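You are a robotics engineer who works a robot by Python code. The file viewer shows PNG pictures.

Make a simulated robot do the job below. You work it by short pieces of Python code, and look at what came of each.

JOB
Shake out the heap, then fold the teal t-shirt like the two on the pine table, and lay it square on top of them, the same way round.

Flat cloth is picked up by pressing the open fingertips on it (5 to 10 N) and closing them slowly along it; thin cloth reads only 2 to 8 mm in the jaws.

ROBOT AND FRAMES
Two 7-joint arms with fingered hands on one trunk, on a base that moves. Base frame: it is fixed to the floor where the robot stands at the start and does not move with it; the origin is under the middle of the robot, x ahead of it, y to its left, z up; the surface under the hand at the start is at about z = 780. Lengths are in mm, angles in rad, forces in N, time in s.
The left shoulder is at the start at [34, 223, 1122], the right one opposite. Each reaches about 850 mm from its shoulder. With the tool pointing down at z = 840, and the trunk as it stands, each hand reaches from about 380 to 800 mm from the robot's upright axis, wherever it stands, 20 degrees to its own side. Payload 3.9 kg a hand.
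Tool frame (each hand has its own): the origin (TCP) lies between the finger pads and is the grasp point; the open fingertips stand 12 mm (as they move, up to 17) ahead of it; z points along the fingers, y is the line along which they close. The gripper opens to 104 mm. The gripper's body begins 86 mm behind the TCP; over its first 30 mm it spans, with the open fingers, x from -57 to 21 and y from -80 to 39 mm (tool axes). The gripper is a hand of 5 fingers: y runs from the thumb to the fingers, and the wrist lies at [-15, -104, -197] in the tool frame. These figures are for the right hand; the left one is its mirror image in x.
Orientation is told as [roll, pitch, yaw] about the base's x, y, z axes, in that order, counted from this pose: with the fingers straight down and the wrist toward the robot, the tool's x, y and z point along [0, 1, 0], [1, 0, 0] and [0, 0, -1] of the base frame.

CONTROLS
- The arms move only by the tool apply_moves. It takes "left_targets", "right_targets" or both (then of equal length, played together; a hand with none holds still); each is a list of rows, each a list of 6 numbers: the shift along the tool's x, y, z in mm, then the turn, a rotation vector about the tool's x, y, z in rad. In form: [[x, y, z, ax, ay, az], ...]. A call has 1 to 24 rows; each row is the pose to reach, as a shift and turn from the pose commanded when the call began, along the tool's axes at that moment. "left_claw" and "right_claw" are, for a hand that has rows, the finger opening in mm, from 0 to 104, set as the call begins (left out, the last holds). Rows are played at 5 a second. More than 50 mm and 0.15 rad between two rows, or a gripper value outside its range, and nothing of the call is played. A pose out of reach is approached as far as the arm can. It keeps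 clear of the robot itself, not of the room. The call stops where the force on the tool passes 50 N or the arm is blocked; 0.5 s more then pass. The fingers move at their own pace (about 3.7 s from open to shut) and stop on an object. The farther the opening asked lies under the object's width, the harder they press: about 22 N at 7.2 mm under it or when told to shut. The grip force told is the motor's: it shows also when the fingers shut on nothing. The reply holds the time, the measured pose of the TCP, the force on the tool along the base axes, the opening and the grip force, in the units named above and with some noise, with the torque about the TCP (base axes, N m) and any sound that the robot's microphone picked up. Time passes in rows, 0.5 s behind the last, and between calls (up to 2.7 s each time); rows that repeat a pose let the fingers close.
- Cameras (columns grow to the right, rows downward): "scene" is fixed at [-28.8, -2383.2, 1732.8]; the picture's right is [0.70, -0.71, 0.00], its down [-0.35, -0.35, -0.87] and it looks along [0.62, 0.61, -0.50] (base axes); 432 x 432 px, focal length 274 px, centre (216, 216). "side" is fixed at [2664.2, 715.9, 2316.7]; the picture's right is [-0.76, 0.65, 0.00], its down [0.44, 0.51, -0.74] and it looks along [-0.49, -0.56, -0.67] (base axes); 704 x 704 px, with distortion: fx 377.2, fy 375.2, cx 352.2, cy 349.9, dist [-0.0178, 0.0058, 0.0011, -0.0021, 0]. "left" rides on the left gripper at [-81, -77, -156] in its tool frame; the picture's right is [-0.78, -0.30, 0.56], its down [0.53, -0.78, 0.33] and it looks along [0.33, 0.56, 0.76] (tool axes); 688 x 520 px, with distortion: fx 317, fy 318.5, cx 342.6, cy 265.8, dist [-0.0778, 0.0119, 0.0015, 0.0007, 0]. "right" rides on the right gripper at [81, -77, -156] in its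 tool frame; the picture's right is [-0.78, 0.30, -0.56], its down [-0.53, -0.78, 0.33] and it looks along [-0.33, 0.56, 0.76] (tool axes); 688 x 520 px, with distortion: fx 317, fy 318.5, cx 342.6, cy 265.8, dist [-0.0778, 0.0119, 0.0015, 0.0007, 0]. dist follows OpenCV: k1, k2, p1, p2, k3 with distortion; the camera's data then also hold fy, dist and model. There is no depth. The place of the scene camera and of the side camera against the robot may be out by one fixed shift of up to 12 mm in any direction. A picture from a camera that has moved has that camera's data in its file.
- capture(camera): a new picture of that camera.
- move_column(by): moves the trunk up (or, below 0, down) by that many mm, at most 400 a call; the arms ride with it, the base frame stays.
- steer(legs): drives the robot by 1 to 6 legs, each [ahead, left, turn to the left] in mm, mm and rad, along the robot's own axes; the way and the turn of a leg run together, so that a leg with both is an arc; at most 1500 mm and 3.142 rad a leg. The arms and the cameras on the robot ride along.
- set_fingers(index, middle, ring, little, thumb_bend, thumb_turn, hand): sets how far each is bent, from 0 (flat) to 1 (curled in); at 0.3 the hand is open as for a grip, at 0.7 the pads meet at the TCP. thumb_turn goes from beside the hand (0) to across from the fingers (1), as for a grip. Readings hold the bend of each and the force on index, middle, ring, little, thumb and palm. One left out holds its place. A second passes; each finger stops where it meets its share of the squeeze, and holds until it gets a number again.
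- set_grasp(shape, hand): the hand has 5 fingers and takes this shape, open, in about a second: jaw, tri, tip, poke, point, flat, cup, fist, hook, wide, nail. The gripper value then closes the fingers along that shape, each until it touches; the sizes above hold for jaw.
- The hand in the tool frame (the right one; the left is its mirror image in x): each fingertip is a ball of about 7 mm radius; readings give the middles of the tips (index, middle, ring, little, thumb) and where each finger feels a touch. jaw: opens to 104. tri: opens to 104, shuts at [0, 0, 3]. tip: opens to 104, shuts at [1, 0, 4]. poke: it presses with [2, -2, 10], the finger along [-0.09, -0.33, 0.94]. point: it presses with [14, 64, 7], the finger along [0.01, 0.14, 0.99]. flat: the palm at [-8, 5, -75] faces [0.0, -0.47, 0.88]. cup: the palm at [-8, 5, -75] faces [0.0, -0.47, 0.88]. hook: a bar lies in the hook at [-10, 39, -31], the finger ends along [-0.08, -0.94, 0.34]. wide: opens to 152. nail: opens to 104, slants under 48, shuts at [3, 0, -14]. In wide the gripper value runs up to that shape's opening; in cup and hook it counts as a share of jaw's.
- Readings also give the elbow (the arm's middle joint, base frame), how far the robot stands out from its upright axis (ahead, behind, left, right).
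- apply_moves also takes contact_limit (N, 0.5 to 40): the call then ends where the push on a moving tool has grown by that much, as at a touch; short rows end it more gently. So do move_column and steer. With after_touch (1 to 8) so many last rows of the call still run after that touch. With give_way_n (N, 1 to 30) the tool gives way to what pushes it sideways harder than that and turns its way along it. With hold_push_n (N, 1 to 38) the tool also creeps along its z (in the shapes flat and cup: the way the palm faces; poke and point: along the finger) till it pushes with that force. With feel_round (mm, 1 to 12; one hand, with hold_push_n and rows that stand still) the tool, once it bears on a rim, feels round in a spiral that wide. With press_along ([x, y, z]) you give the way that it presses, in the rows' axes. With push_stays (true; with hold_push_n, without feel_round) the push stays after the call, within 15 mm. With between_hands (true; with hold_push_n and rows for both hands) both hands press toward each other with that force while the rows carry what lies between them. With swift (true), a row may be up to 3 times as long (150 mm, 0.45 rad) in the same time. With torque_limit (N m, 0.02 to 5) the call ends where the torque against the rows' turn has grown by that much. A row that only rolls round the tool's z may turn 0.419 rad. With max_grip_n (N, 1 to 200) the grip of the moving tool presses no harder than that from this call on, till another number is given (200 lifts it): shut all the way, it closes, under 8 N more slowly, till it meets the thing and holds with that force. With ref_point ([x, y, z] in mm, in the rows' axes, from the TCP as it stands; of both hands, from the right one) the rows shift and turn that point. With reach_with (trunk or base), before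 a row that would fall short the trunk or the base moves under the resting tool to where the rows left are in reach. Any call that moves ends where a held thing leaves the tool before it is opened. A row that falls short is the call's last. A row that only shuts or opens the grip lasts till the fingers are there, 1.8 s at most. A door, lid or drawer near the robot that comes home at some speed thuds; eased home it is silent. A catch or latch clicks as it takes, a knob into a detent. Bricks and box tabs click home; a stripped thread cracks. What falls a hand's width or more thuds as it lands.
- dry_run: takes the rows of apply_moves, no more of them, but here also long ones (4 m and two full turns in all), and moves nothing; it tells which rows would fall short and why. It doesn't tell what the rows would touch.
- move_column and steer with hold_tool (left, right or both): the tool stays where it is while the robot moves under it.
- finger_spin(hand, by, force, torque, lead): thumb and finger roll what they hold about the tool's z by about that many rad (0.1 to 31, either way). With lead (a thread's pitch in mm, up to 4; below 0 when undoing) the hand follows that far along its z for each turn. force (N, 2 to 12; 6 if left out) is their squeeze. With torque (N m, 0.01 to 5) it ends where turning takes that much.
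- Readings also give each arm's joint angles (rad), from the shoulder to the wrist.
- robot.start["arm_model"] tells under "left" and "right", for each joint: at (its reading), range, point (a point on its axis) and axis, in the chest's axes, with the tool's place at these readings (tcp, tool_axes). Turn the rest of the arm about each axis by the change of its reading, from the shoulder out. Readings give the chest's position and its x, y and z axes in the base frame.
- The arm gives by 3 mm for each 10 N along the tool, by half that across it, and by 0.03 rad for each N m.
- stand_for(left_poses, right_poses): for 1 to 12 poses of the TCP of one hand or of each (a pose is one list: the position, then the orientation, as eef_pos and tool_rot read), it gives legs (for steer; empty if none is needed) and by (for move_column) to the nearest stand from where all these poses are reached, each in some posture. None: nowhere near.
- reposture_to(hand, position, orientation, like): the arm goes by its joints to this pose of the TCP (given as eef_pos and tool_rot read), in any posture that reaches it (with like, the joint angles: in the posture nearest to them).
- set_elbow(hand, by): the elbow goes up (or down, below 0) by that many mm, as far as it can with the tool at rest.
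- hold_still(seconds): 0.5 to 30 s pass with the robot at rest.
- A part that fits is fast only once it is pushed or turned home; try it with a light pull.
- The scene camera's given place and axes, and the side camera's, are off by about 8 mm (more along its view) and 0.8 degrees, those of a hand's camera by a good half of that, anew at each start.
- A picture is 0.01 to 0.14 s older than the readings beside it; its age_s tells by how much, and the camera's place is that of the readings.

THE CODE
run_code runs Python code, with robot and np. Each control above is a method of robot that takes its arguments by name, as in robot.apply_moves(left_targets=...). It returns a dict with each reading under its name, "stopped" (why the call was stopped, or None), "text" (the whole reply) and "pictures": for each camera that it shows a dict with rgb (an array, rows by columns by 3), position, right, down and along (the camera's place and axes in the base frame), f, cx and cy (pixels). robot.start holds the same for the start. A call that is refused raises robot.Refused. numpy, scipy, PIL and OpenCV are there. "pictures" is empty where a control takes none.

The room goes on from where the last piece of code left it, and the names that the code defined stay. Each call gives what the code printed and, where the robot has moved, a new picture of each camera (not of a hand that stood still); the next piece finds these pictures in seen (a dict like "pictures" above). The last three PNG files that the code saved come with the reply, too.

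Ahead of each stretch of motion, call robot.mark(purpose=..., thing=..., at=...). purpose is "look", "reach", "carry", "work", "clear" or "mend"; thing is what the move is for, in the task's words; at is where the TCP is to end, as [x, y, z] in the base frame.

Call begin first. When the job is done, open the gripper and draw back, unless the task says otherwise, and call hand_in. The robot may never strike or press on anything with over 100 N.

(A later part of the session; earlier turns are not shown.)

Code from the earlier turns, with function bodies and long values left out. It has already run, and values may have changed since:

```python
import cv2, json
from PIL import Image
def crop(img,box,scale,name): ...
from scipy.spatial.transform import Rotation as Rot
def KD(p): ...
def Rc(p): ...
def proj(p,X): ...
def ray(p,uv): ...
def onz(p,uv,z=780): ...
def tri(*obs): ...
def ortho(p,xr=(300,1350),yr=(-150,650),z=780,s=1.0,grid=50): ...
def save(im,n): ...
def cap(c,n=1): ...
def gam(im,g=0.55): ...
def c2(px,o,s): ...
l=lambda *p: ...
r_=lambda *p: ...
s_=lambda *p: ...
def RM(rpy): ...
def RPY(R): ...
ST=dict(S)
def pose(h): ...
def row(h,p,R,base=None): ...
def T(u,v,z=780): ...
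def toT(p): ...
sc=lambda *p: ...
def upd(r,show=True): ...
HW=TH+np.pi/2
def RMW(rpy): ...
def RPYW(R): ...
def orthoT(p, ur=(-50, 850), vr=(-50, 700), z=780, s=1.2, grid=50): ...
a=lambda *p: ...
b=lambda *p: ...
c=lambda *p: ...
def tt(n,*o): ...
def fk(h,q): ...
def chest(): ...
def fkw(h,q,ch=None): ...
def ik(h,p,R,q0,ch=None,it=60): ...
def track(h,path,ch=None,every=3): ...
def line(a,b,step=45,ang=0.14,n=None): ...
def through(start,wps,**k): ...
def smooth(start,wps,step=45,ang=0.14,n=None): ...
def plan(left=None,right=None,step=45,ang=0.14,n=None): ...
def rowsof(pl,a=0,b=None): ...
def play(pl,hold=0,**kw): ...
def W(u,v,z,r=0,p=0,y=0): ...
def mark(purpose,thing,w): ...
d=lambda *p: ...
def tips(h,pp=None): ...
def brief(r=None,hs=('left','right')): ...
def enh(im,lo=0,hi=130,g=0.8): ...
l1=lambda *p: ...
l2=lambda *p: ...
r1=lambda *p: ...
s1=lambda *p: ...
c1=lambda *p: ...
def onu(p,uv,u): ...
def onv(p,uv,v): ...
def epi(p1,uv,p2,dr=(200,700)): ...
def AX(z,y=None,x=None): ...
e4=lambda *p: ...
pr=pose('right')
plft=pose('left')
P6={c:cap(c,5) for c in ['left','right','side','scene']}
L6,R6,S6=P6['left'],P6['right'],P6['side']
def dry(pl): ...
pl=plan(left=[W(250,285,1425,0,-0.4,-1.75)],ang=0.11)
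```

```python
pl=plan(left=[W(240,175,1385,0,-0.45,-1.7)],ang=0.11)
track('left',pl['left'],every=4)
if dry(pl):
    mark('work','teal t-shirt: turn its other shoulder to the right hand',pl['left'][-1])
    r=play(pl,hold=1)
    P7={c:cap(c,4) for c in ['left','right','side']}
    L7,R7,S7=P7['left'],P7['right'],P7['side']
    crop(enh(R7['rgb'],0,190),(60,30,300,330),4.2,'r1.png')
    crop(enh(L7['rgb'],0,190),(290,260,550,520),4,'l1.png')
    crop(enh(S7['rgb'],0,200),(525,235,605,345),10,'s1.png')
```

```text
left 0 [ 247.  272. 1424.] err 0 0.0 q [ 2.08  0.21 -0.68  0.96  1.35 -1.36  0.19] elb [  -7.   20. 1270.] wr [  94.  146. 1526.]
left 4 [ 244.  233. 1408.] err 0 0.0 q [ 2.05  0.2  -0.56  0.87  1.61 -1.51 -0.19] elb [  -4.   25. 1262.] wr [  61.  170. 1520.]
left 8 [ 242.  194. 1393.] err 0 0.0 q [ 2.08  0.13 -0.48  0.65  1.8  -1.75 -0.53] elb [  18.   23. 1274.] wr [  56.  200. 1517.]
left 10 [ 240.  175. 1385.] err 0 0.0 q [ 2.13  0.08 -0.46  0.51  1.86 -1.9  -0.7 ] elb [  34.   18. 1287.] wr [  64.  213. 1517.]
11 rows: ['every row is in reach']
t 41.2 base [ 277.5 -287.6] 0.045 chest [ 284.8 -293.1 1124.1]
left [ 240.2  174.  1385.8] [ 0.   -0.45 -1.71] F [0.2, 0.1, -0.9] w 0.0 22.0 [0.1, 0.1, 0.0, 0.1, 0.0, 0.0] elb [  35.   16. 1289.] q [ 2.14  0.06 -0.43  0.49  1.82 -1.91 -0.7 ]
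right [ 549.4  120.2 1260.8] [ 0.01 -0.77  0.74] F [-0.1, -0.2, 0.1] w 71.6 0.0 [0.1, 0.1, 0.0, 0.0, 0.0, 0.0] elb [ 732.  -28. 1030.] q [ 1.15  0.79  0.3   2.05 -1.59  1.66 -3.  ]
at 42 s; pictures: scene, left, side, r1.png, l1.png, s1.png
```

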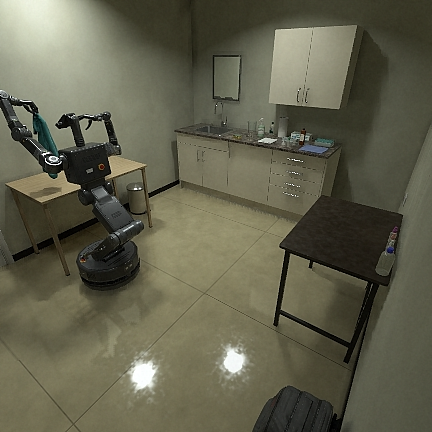

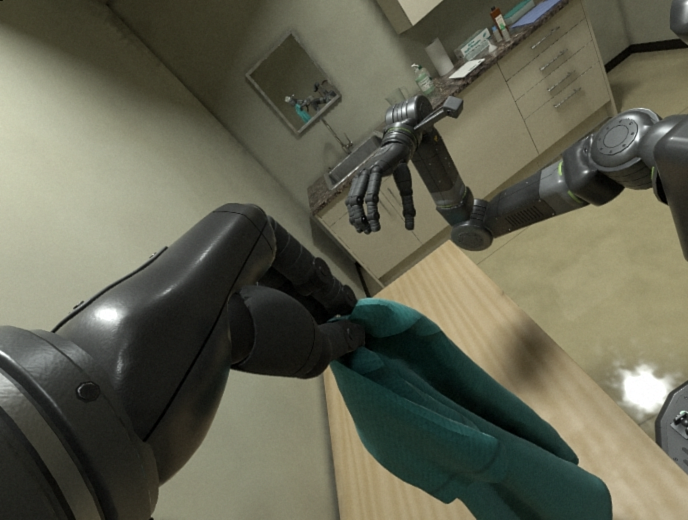

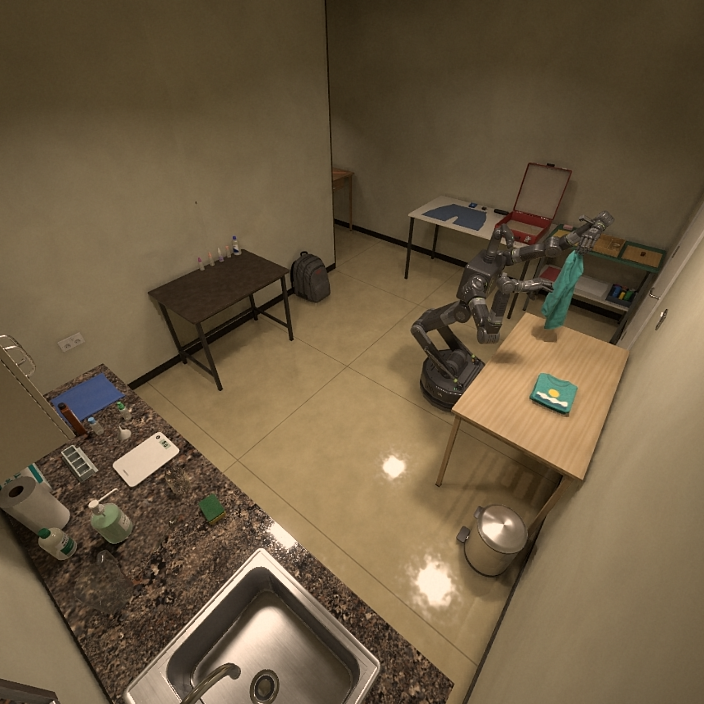

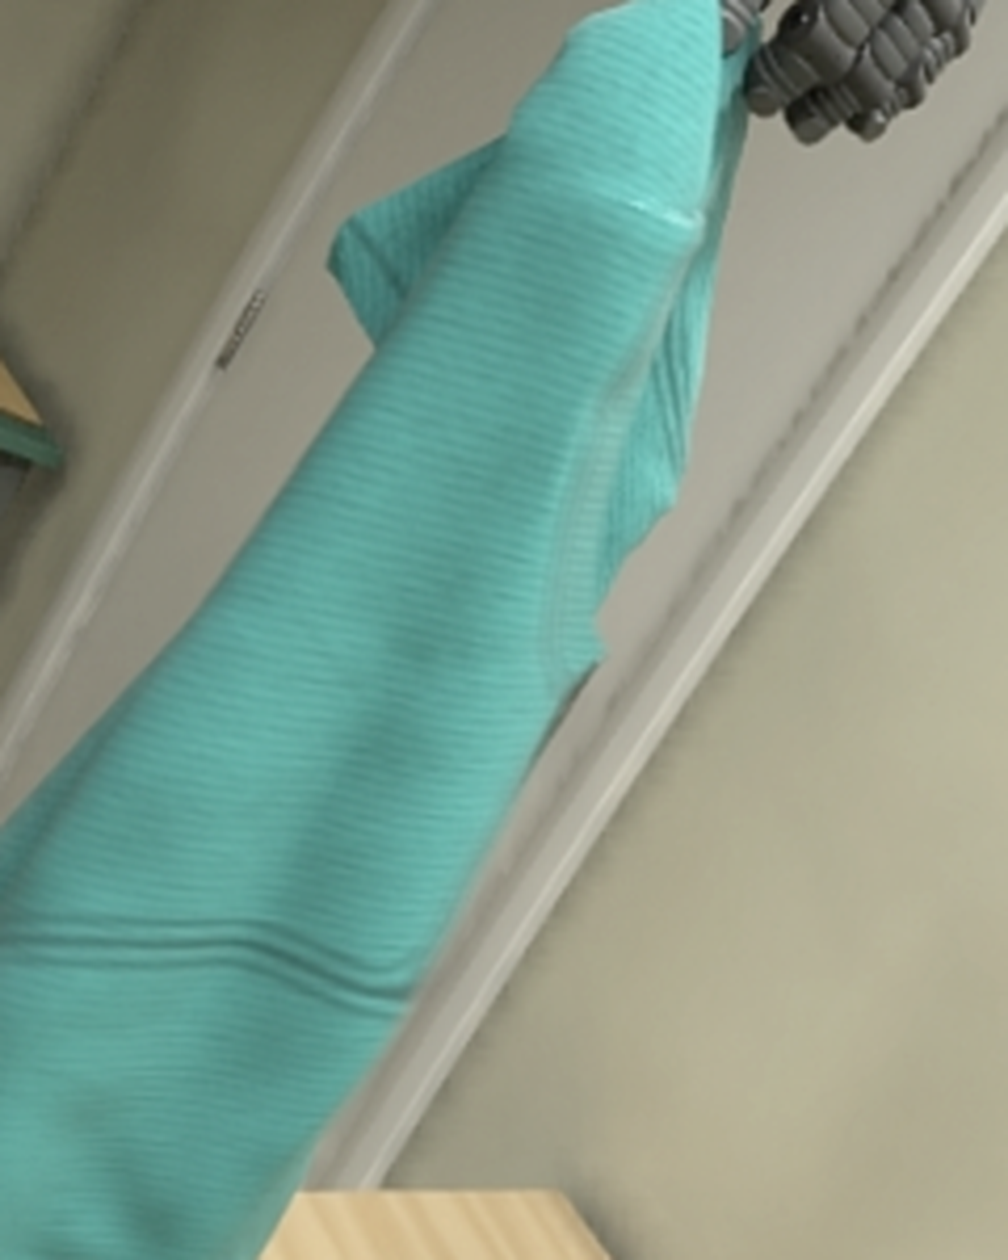

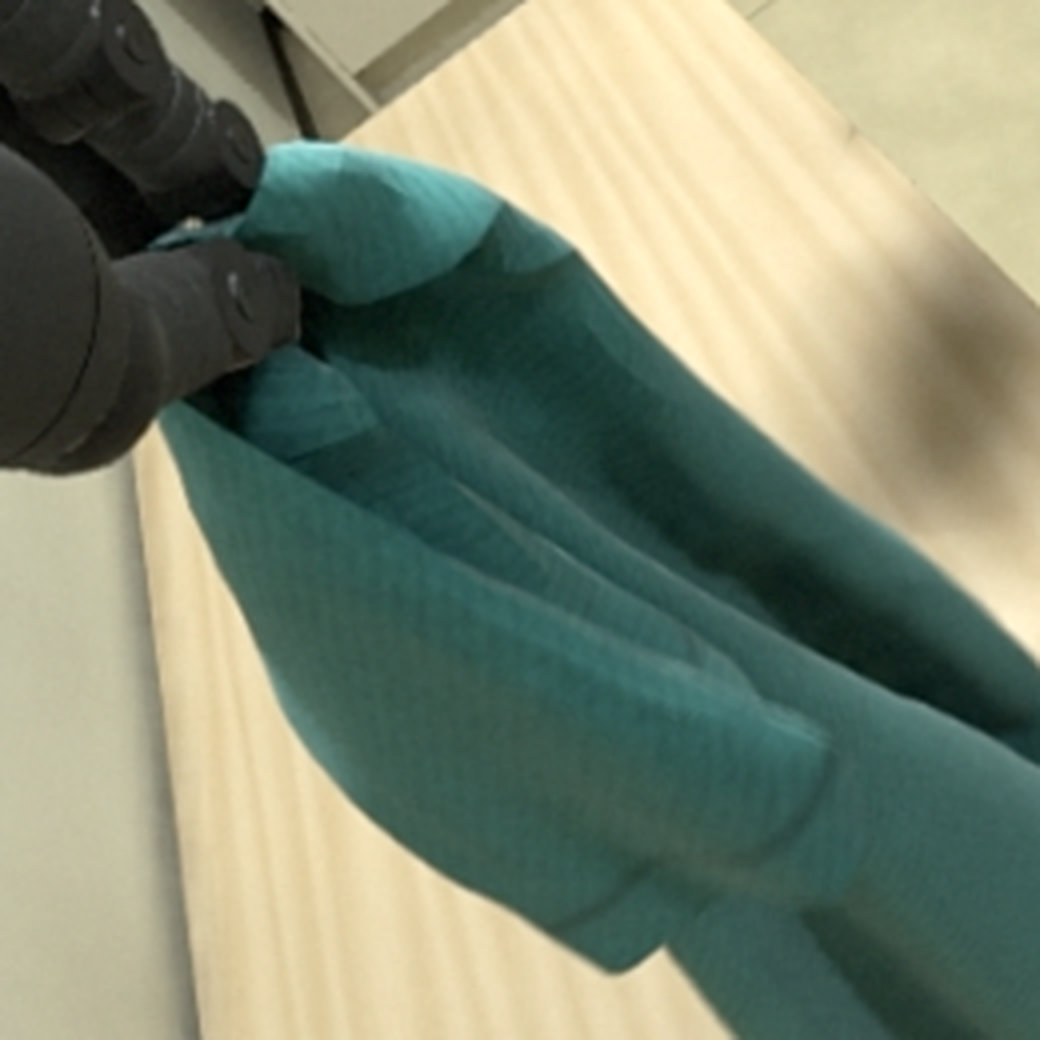

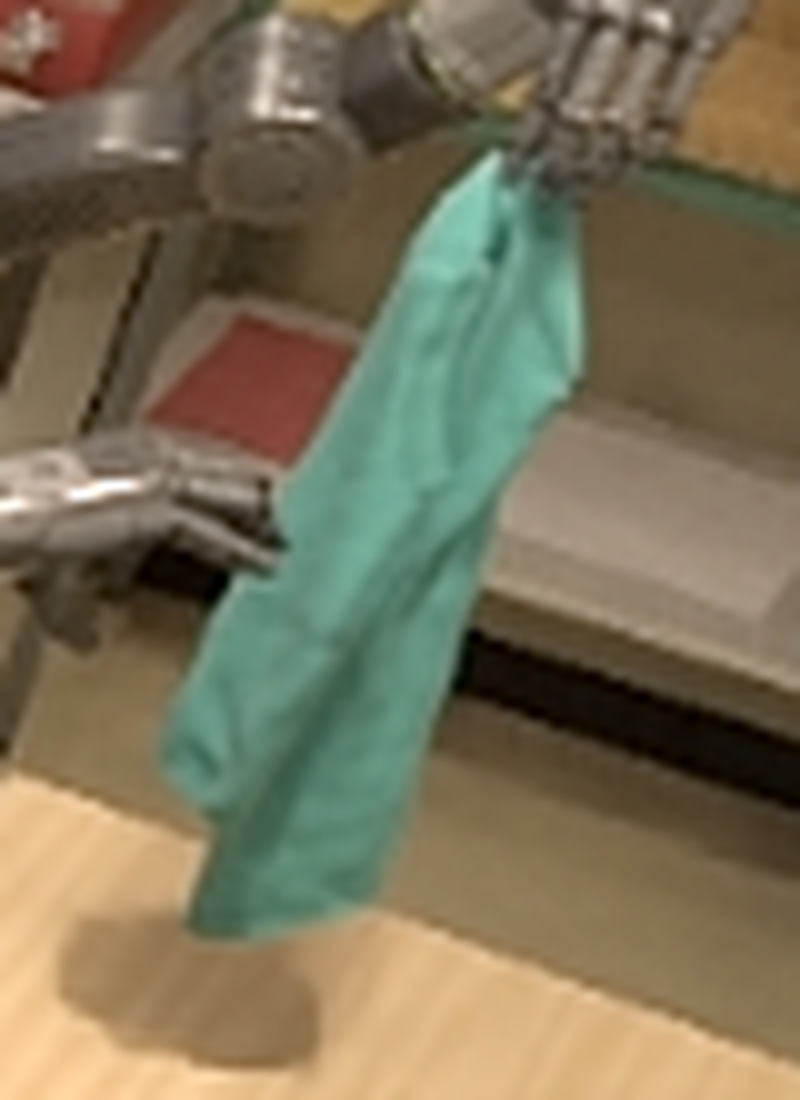

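```python
r7=lambda *p:c2(p,(60,30),4.2); s7=lambda *p:c2(p,(525,235),10)
print(((proj(S7,tips('left'))-[525,235]+.5)*10).round(),((proj(S7,tips('right'))-[525,235]+.5)*10).round())
print(((proj(R7,tips('left'))-[60,30]+.5)*4.2).round())
tt('neckA',(R7,r7(700,215)),(S7,s7(490,268)))
tt('neckB',(R7,r7(603,658)),(S7,s7(450,482)))
tt('B',(R7,r7(412,992)),(S7,s7(342,650)))
tt('armhole near',(R7,r7(0,942)),(S7,s7(235,600)))
for q in [(700,215),(603,658),(412,992),(250,945),(0,942)]:
    print(q,[toT(onu(R7,r7(*q),u)) for u in (240,270,300)])
crop(enh(R7['rgb'],0,190),(0,150,240,450),4,'r1.png')
S7=cap('side',10);crop(enh(S7['rgb'],40,170),(535,240,595,335),13,'s1.png')
C7=cap('scene',8);crop(enh(C7['rgb'],0,150),(15,90,75,170),13,'c1.png')
```

```text
[[528. 172.]
 [565. 183.]
 [599. 187.]
 [641. 177.]
 [548. 175.]] [[250. 527.]
 [266. 548.]
 [279. 559.]
 [281. 563.]
 [102. 635.]]
[[725.  55.]
 [773. 103.]
 [816. 134.]
 [867. 138.]
 [724.  76.]]
neckA [ 272.8  168.6 1342.9] [3.4, 3.4]
neckB [ 297.8  196.4 1233. ] [3.4, 3.4]
B [ 318.5  183.7 1129. ] [4.7, 4.7]
armhole near [ 258.2  113.3 1095.3] [1.3, 1.3]
(700, 215) [array([ 240. ,  188.1, 1348.1]), array([ 270. ,  168. , 1345.7]), array([ 300. ,  147.9, 1343.3])]
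(603, 658) [array([ 240. ,  241.9, 1220.6]), array([ 270. ,  217.3, 1228.8]), array([ 300. ,  192.7, 1237. ])]
(412, 992) [array([ 240. ,  247.7, 1083.3]), array([ 270. ,  222.6, 1102.9]), array([ 300. ,  197.5, 1122.5])]
(250, 945) [array([ 240. ,  186.6, 1092.6]), array([ 270. ,  166.6, 1111.4]), array([ 300. ,  146.6, 1130.3])]
(0, 942) [array([ 240. ,  122.4, 1081.8]), array([ 270. ,  107.7, 1101.5]), array([ 300. ,   93.1, 1121.2])]
at 44 s; pictures: r1.png, s1.png, c1.png
```

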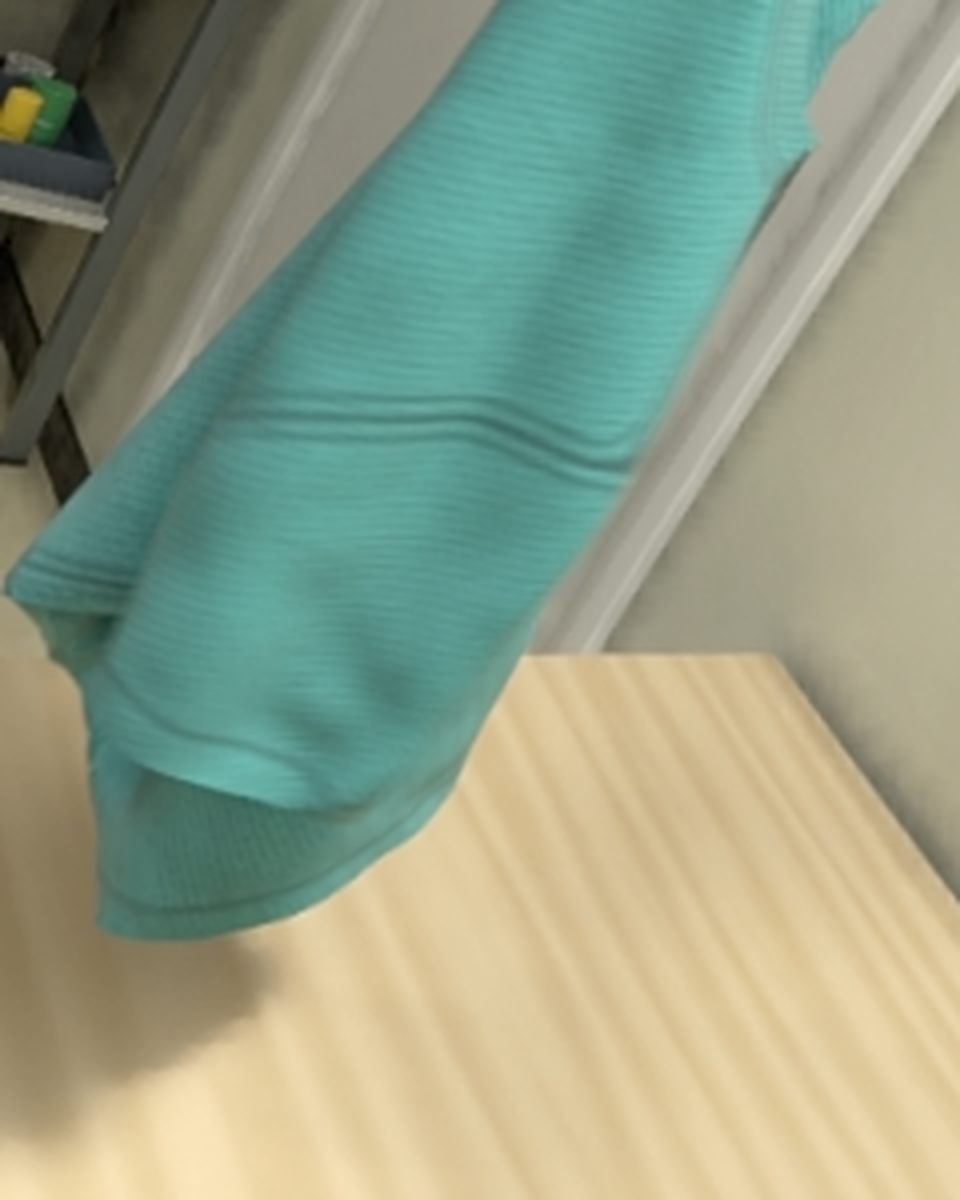

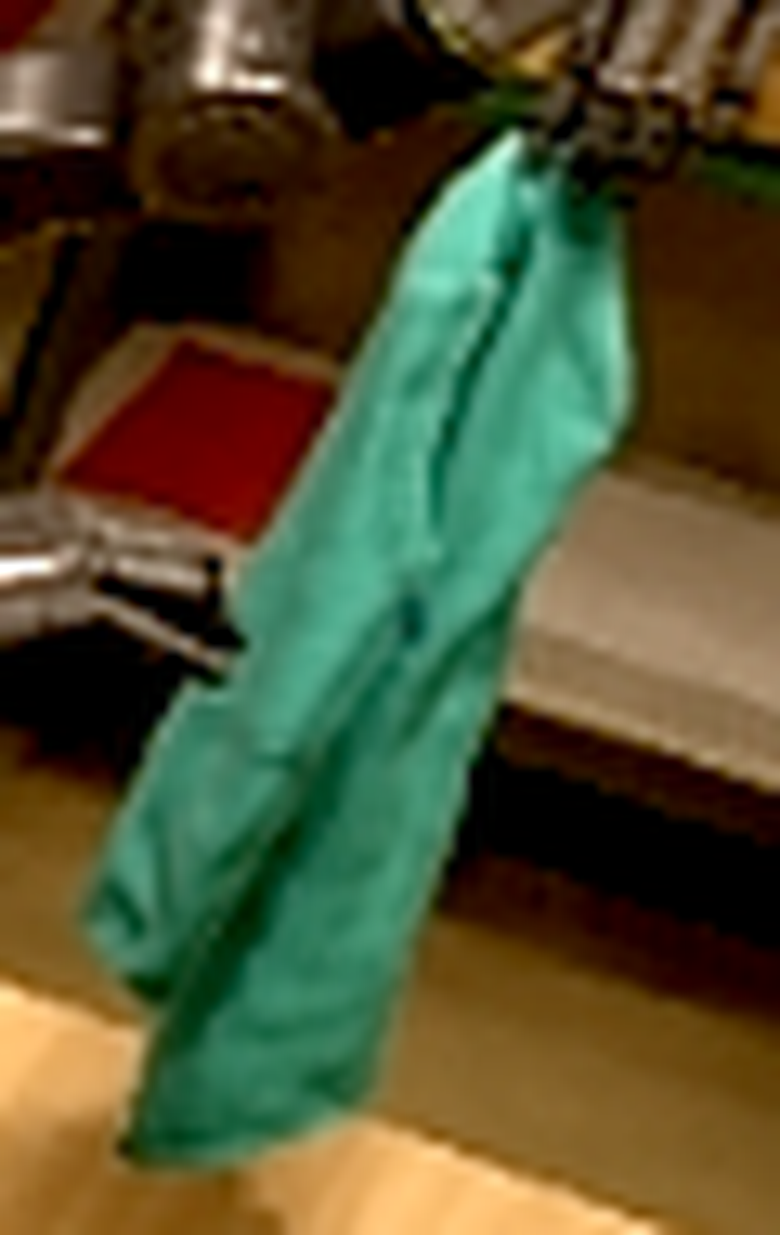

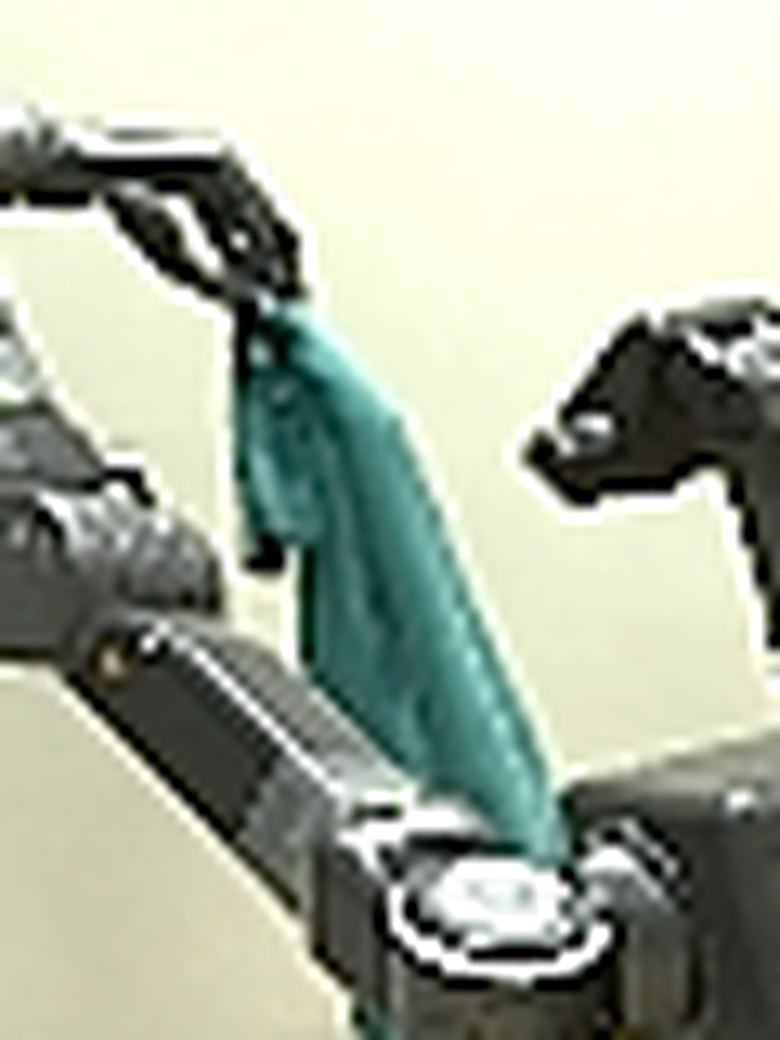

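```python
RgB=AX((-0.85,-0.5,-0.12),x=(0,0,1));pB=T(307,170,1137)
preB=(pB-70*RgB[:,2],RgB)
pl=plan(right=[preB],step=40,ang=0.12);track('right',pl['right']+[(pB,RgB)],every=3)
if dry(pl):
    mark('reach','other shoulder of the teal t-shirt',pB)
    r=play(pl)
    R8=cap('right',3)
    crop(enh(R8['rgb'],0,190),(120,100,480,500),3,'r1.png')
```

```text
right 0 [ 535.  127. 1252.] err 0 0.0 q [ 1.15  0.77  0.25  2.03 -1.59  1.66 -2.92] elb [ 729.  -22. 1025.] wr [ 698.   -7. 1326.]
right 3 [ 493.  146. 1225.] err 0 0.0 q [ 1.12  0.67  0.15  1.94 -1.56  1.64 -2.72] elb [ 704.   -7. 1008.] wr [ 680.   52. 1305.]
right 6 [ 451.  166. 1199.] err 0 0.0 q [ 1.07  0.57  0.08  1.84 -1.53  1.62 -2.56] elb [674.   4. 985.] wr [ 657.  112. 1268.]
right 9 [ 409.  186. 1172.] err 0 0.0 q [ 1.01  0.45  0.03  1.73 -1.49  1.57 -2.43] elb [639.   9. 959.] wr [ 627.  168. 1217.]
right 12 [ 367.  205. 1146.] err 0 0.0 q [ 0.95  0.32 -0.02  1.6  -1.44  1.52 -2.32] elb [599.   9. 933.] wr [ 590.  215. 1154.]
right 13 [ 307.  170. 1137.] err 0 0.0 q [ 0.87  0.25 -0.09  1.79 -1.54  1.42 -2.21] elb [576.  -3. 909.] wr [ 530.  180. 1146.]
13 rows: ['every row is in reach']
t 47.6 base [ 277.5 -287.6] 0.045 chest [ 284.  -292.8 1124.9]
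left [ 239.4  174.3 1385.9] [ 0.   -0.45 -1.71] F [0.0, 0.1, -0.8] w 0.0 22.2 [0.1, 0.1, 0.0, 0.1, 0.0, 0.0] elb [  34.   16. 1289.] q [ 2.13  0.06 -0.43  0.5   1.82 -1.91 -0.69]
right [ 367.6  204.7 1144.8] [1.45 0.   0.54] F [0.0, 0.1, -0.2] w 71.6 0.1 [0.1, 0.0, 0.0, 0.1, 0.0, 0.0] elb [600.   6. 935.] q [ 0.94  0.34 -0.02  1.6  -1.42  1.52 -2.32]
at 48 s; pictures: scene, right, side, r1.png
```

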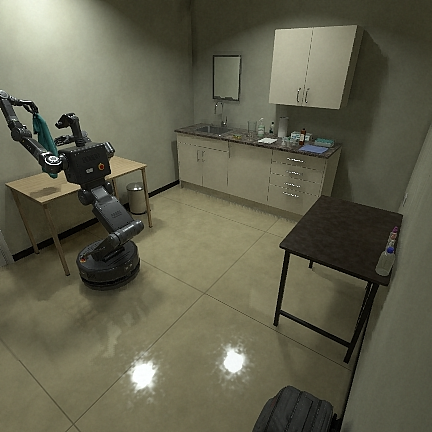

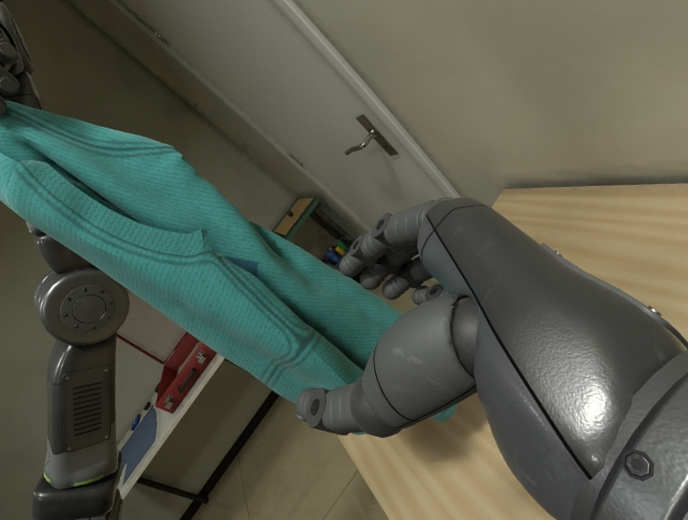

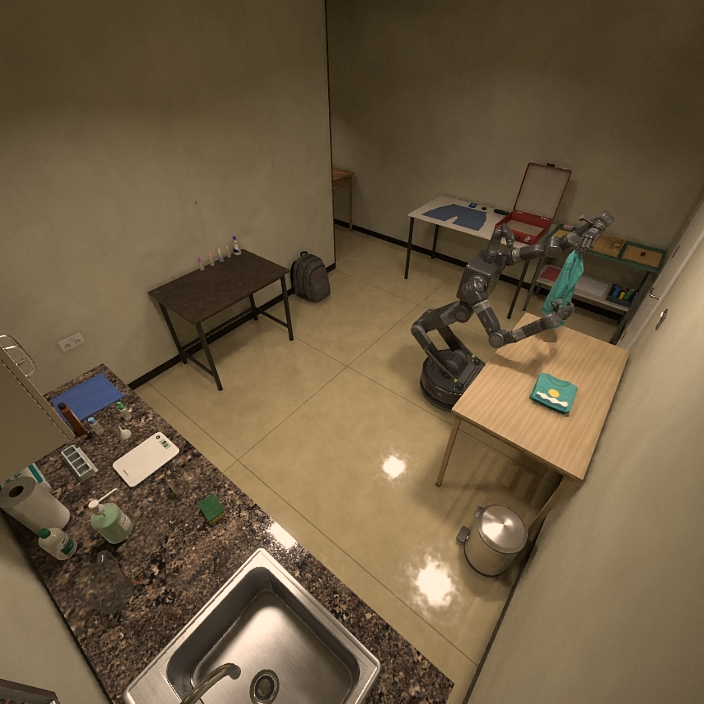

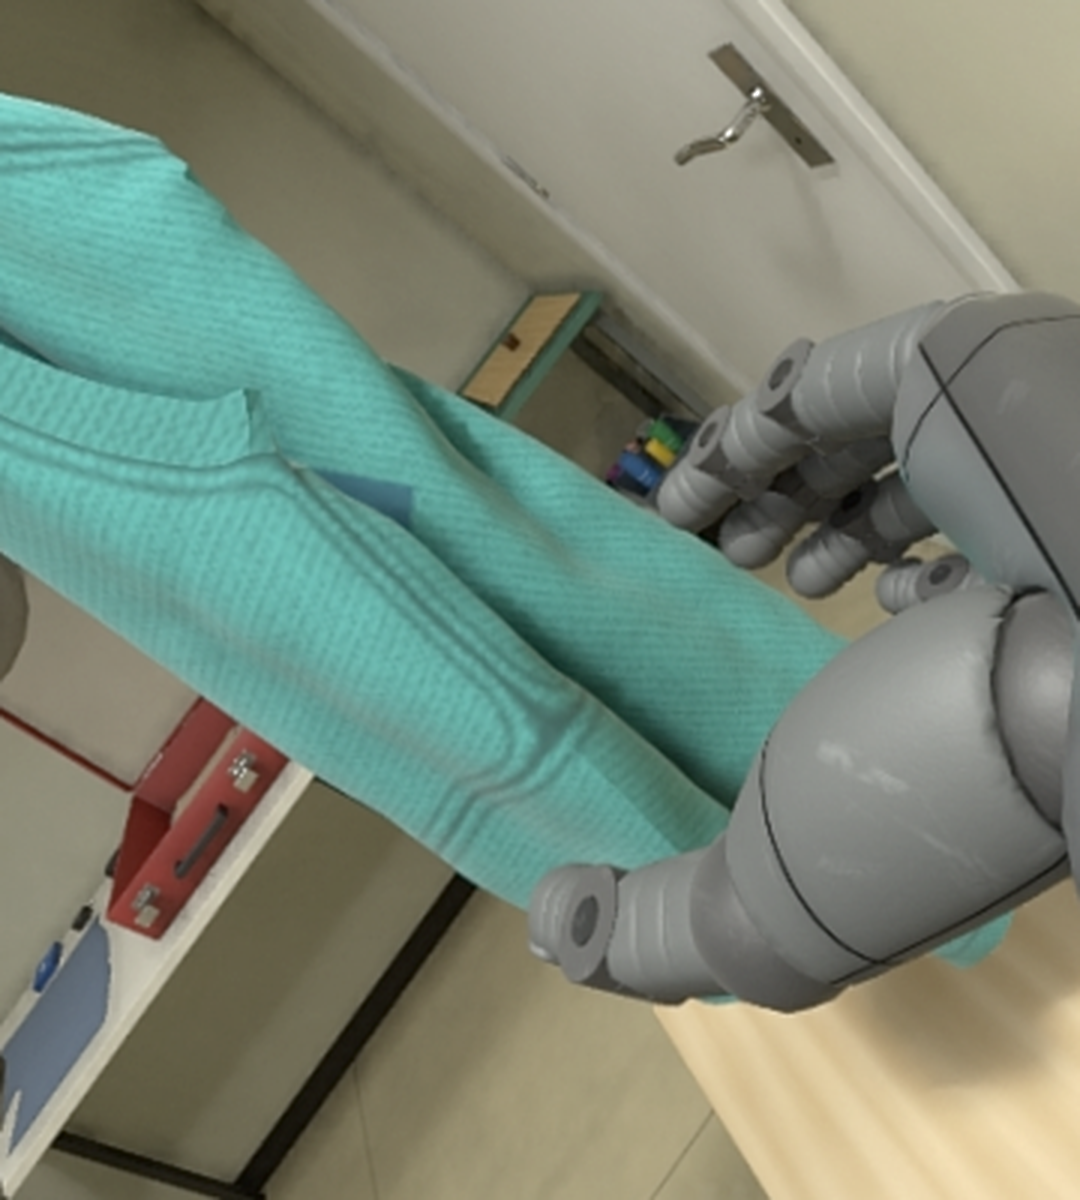

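```python
r8=lambda *p:c2(p,(120,100),3)
XB=tt('B',(R7,r7(412,992)),(R8,r8(560,712)))
XB2=tt('B edge',(R7,r7(415,992)),(R8,r8(583,697)))
XN=tt('neckB',(R7,r7(603,658)),(R8,r8(255,392)))
XK=tt('armhole kink',(R7,r7(250,945)),(R8,r8(455,820)))
XK2=tt('armhole kink2',(R7,r7(365,990)),(R8,r8(525,785)))
for X in (XB,XB2,XN,XK,XK2): print(((X-pB)@RgB).round())
tt('print',(cap('side',4),c2((412,620),(535,240),13)),(R8,r8(385,500)))
```

```text
B [ 319.2  181.5 1134.8] [0.3, 0.3]
B edge [ 313.9  187.2 1130.2] [1.3, 1.3]
neckB [ 289.5  201.4 1234.1] [0.0, 0.0]
armhole kink [ 306.5  142.2 1134.4] [0.0, 0.0]
armhole kink2 [ 325.6  163.8 1136. ] [1.7, 1.7]
[ -4.   4. -16.]
[ -9.  11. -14.]
[ 96.  36. -13.]
[ -1. -24.  15.]
[ -3. -15. -13.]
print [ 292.6  194.4 1195. ] [3.9, 3.9]
at 48 s; pictures: none, as the robot has not moved
```

```python
pB2=pB+RgB@np.array([-1,-4,2.])
mark('reach','other shoulder of the teal t-shirt',pB2)
pl=plan(right=[(pB2,RgB)],step=26)
r=play(pl)
r=play({'right':[(pB2,RgB)]*13},right_claw=0)
R9=cap('right',3);crop(enh(R9['rgb'],0,190),(120,100,480,500),3,'r1.png')
```

```text
t 48.7 base [ 277.5 -287.6] 0.045 chest [ 283.6 -292.9 1124.5]
left [ 239.4  174.3 1385.9] [ 0.   -0.45 -1.71] F [0.3, 0.2, -0.9] w 0.0 22.2 [0.0, 0.1, 0.0, 0.0, 0.0, 0.1] elb [  35.   16. 1289.] q [ 2.13  0.06 -0.43  0.5   1.82 -1.91 -0.7 ]
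right [ 307.2  165.2 1136.1] [1.45 0.   0.52] F [0.0, 0.4, -0.4] w 71.6 0.0 [0.0, 0.1, 0.0, 0.0, 0.1, 0.1] elb [576.  -8. 907.] q [ 0.85  0.26 -0.08  1.82 -1.54  1.43 -2.19]
t 51.8 base [ 277.5 -287.6] 0.045 chest [ 283.7 -292.8 1124.5]
left [ 239.5  174.3 1385.8] [ 0.   -0.45 -1.71] F [0.1, 0.3, -0.9] w 0.0 22.1 [0.1, 0.0, 0.0, 0.0, 0.0, 0.0] elb [  35.   16. 1289.] q [ 2.13  0.06 -0.43  0.5   1.82 -1.91 -0.7 ]
right [ 307.2  166.  1135.9] [ 1.45 -0.    0.54] F [0.1, 0.2, 0.1] w 0.0 22.0 [0.0, 0.0, 0.1, 0.1, 0.0, 0.0] elb [574.  -7. 907.] q [ 0.85  0.25 -0.08  1.81 -1.53  1.43 -2.21]
at 52 s; pictures: scene, right, side, r1.png
```

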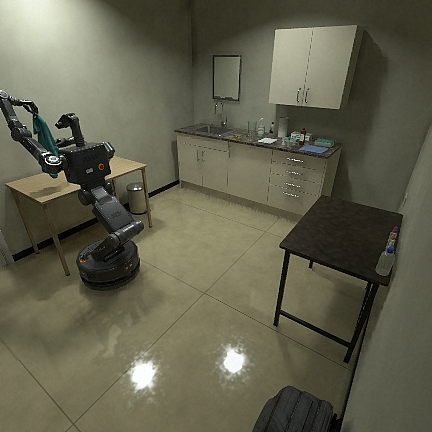

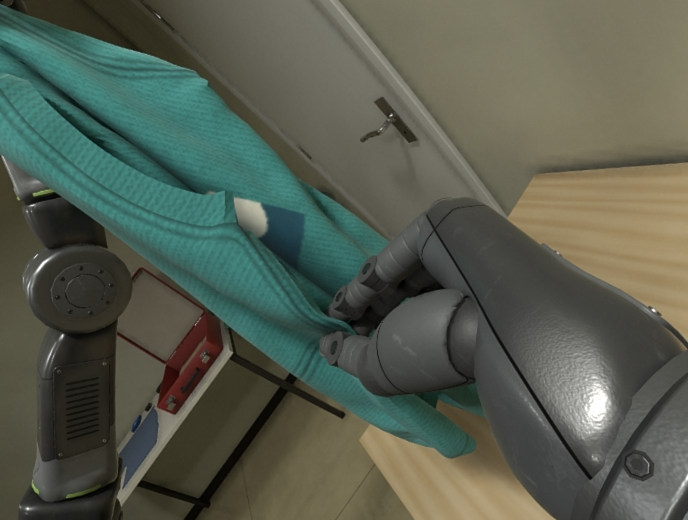

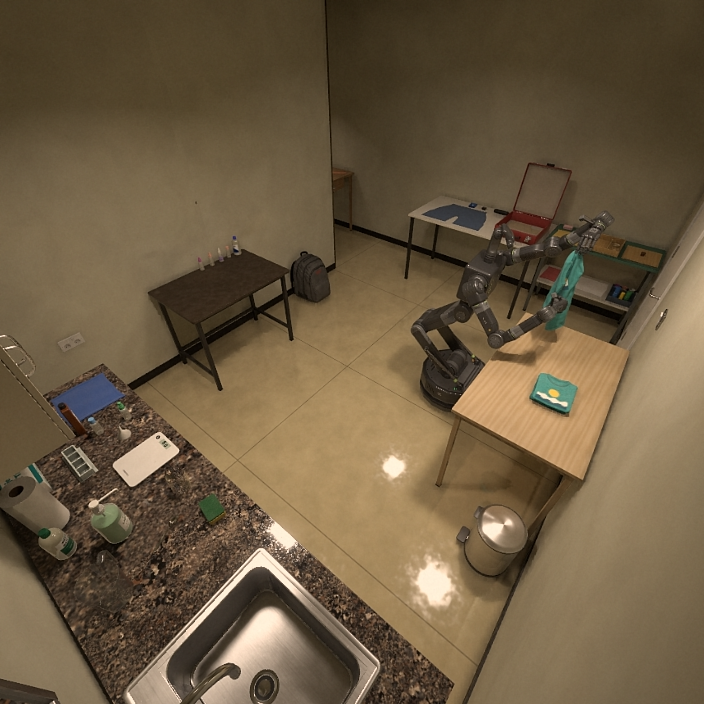

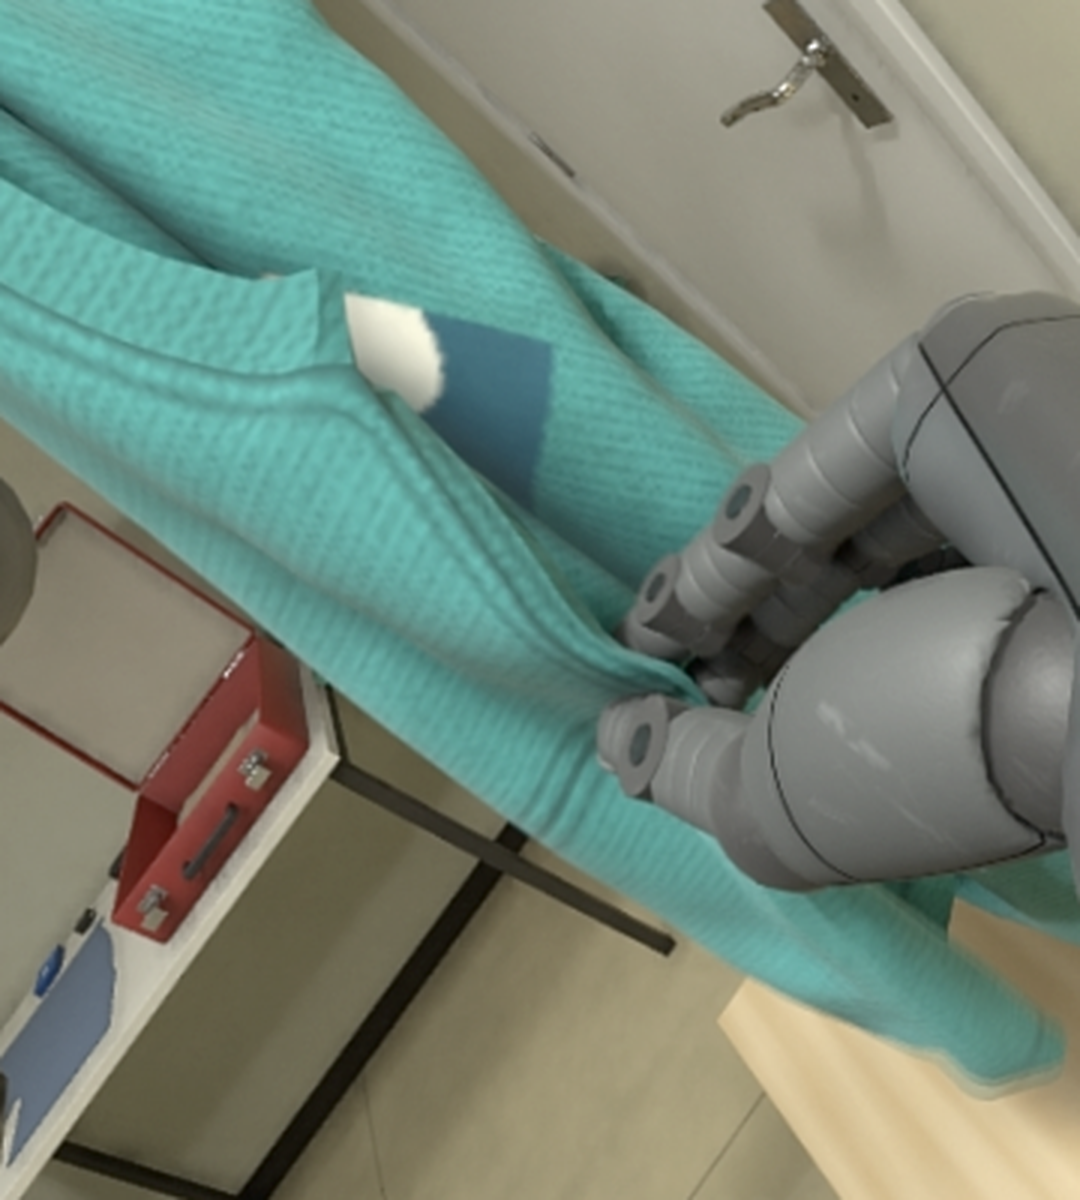

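```python
C7=cap('scene',2)
b=np.array(ST['robot x, y, heading'][:2])
# base radius: circle of radius r at height z projected in the scene picture
im=np.array(Image.fromarray(enh(C7['rgb'],0,130)[220:310,55:165]).resize((990,810),Image.LANCZOS))
for rr,z,col in[(300,50,(255,0,0)),(300,230,(255,255,0))]:
    an=np.linspace(0,6.3,90);X=np.c_[b[0]+rr*np.cos(an),b[1]+rr*np.sin(an),np.full(90,z)]
    cv2.polylines(im,[((proj(C7,X)-[55,220]+.5)*9).astype(np.int32)],False,col,1)
save(im,'c1.png')
def chestat(u,v,hd,dz=0):
    # chest frame with the base at (u,v), heading hd against the working heading, trunk as now
    cp,cR=chest();b=ST['robot x, y, heading'];Rz=Rot.from_euler('z',HW+hd-b[2]).as_matrix()
    return T(u,v,0)+Rz@(cp-np.r_[b[0],b[1],0])+[0,0,dz],Rz@cR
def test(h,seq,q=None):
    q=ST[h+'_joint angles'] if q is None else q;cur=None
    for ch,w in seq:
        cp,cR=ch;loc=(cR.T@(w[0]-cp),cR.T@w[1])
        if cur is None: p,R,_,_=fk(h,q);cur=(p,R)
        for p,R in line(cur,loc,step=30,ang=.1): q,ep,er,pts=ik(h,cp+cR@p,cR@R,q,ch)
        cur=loc
        print(h,toT(w[0]).round(),'err',round(ep),round(er,2),'q',q.round(2),'elb',toT(pts[3]).round(),'wr',toT(pts[5]).round())
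    return q
c0=chest()
test('left',[(c0,W(175,275,1360,0,-.5,-1.0)),(chestat(-110,-320,-.5),W(-40,395,1250,0,-.4,-1.2)),(chestat(-110,-320,-.5),W(90,395,950,0,-.2,-1.2)),(chestat(250,-270,-.5),W(505,395,795,0,0,-1.3))])
test('right',[(c0,W(365,85,1360,0,-.5,-0.3)),(chestat(-110,-320,-.5),W(-40,115,1250,0,-.4,-.6)),(chestat(-110,-320,-.5),W(90,115,950,0,-.2,-.9)),(chestat(250,-270,-.5),W(505,115,795,0,0,-1.1))]);
```

```text
left [ 175.  275. 1360.] err 0 0.0 q [ 1.95  0.31 -0.55  0.94  1.51 -1.53 -0.29] elb [ -40.   29. 1230.] wr [  10.  187. 1483.]
left [ -40.  395. 1250.] err 0 0.0 q [ 1.84  0.54 -0.6   0.73  1.38 -1.48 -0.53] elb [-287.  133. 1191.] wr [-207.  346. 1391.]
left [ 90. 395. 950.] err 0 0.0 q [ 1.37  0.37 -0.74  0.82  1.25 -1.11 -0.51] elb [-230.  128. 1048.] wr [ -47.  358. 1123.]
left [505. 395. 795.] err 0 0.0 q [ 1.31  0.09 -0.83  0.41  1.21 -0.99 -0.72] elb [ 215.  144. 1025.] wr [400. 381. 992.]
right [ 365.   85. 1360.] err 0 0.0 q [ 2.7   0.41 -1.42  1.77 -1.69  2.01 -1.67] elb [ 612.  -87. 1389.] wr [ 324.  -97. 1483.]
right [ -40.  115. 1250.] err 0 0.0 q [ 2.49 -0.19 -1.49  1.38 -1.79  1.73 -1.54] elb [ 141. -178. 1359.] wr [-125.  -36. 1391.]
right [ 90. 115. 950.] err 0 0.0 q [ 2.02 -0.01 -1.92  1.75 -1.99  1.63 -0.98] elb [ 237. -120. 1231.] wr [ -12.   15. 1122.]
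right [505. 115. 795.] err 0 0.0 q [ 1.74  0.13 -2.09  1.78 -2.08  1.5  -0.77] elb [ 648.  -78. 1140.] wr [419.  54. 992.]
at 55 s; pictures: c1.png
```

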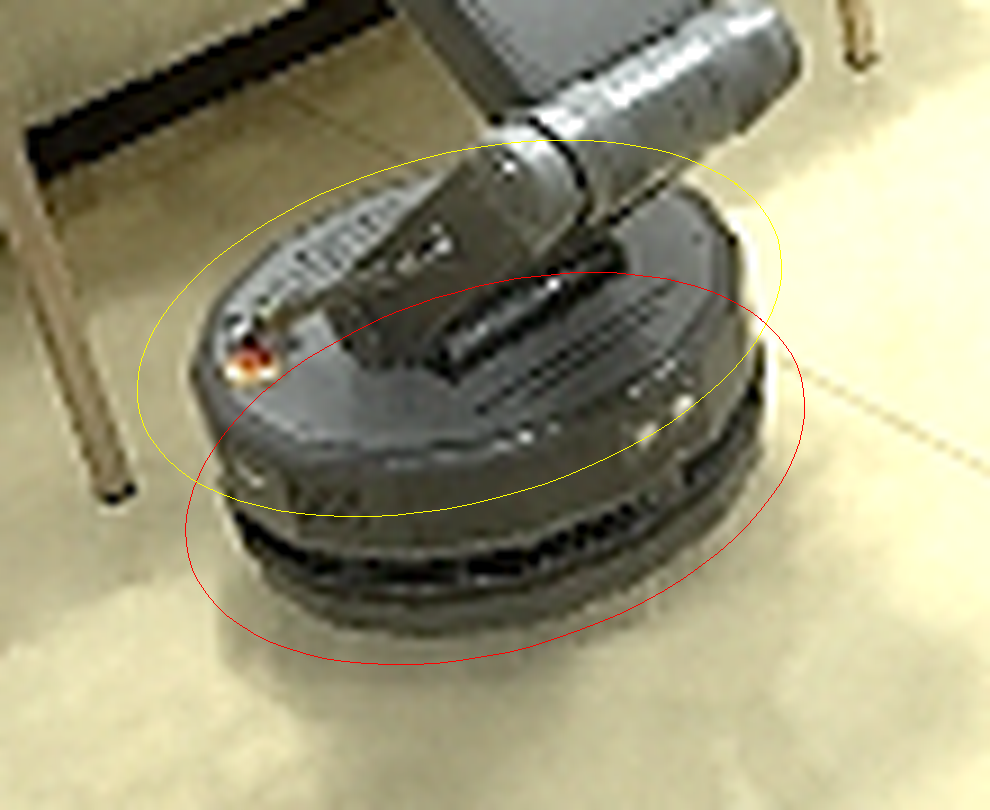

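```python
Lw=W(175,295,1360,0,-.6,-0.95);Rw=W(362,105,1360,0,-.7,-0.4)
pL0,RL0=pose('left');pR0,RR0=pose('right')
n=20;pl={'left':line((pL0,RL0),Lw,n=n),'right':[]}
d0=pR0-pL0;d1=Rw[0]-Lw[0];ax=np.cross(d0,d1);an=np.arctan2(np.linalg.norm(ax),d0@d1);ax/=np.linalg.norm(ax)
Rs=line((pR0,RR0),Rw,n=n)
for k in range(n):
    s=(k+1)/n;ln=np.linalg.norm(d0)*(1-s)+np.linalg.norm(d1)*s-8*np.sin(np.pi*s)
    pl['right'].append((pl['left'][k][0]+Rot.from_rotvec(ax*an*s).apply(d0/np.linalg.norm(d0))*ln,Rs[k][1]))
print(np.linalg.norm(d0),np.linalg.norm(d1),Rot.from_matrix(RR0.T@Rw[1]).magnitude()/n)
track('right',pl['right'],every=5)
if dry(pl):
    mark('work','teal t-shirt: spread it by the shoulders',Rw)
    r=play(pl,hold=2)
    S9=cap('side',4);crop(enh(S9['rgb'],0,200),(510,225,630,355),8,'s1.png')
```

```text
259.0392055268853 266.5876966403363 0.10180622200161213
right 0 [ 315.  159. 1140.] err 0 0.0 q [ 0.87  0.3  -0.09  1.88 -1.59  1.44 -2.14] elb [591.  -5. 913.] wr [ 538.  156. 1164.]
right 5 [ 348.  130. 1173.] err 0 0.0 q [ 1.11  0.51 -0.17  2.17 -1.82  1.63 -1.82] elb [651.  18. 987.] wr [ 536.   50. 1266.]
right 10 [ 368.  109. 1227.] err 0 0.0 q [ 1.6   0.53 -0.44  2.24 -1.96  2.   -1.6 ] elb [ 653.   50. 1122.] wr [ 479.  -38. 1354.]
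right 15 [ 372.  100. 1296.] err 0 0.0 q [ 2.33  0.57 -1.12  2.08 -1.85  2.01 -1.47] elb [ 659.  -20. 1307.] wr [ 384.  -88. 1415.]
right 19 [ 362.  105. 1360.] err 0 0.0 q [ 2.74  0.35 -1.54  1.84 -1.85  2.01 -1.57] elb [ 595.  -93. 1399.] wr [ 295.  -92. 1444.]
20 rows: ['every row is in reach']
t 63.1 base [ 277.5 -287.6] 0.045 chest [ 282.9 -293.7 1125. ]
left [ 175.3  294.6 1360.6] [-0.   -0.6  -0.95] F [0.7, -0.3, -0.4] w 0.0 22.1 [0.1, 0.1, 0.1, 0.1, 0.0, 0.0] elb [ -56.   26. 1218.] q [ 1.91  0.35 -0.62  1.    1.56 -1.37 -0.26]
right [ 361.6  105.1 1359.3] [-0.01 -0.7  -0.39] F [-0.5, 0.3, -0.1] w 0.0 22.1 [0.0, 0.0, 0.0, 0.1, 0.0, 0.0] elb [ 595.  -92. 1398.] q [ 2.73  0.36 -1.53  1.85 -1.85  2.01 -1.57]
at 63 s; pictures: scene, right, left, side, s1.png
```

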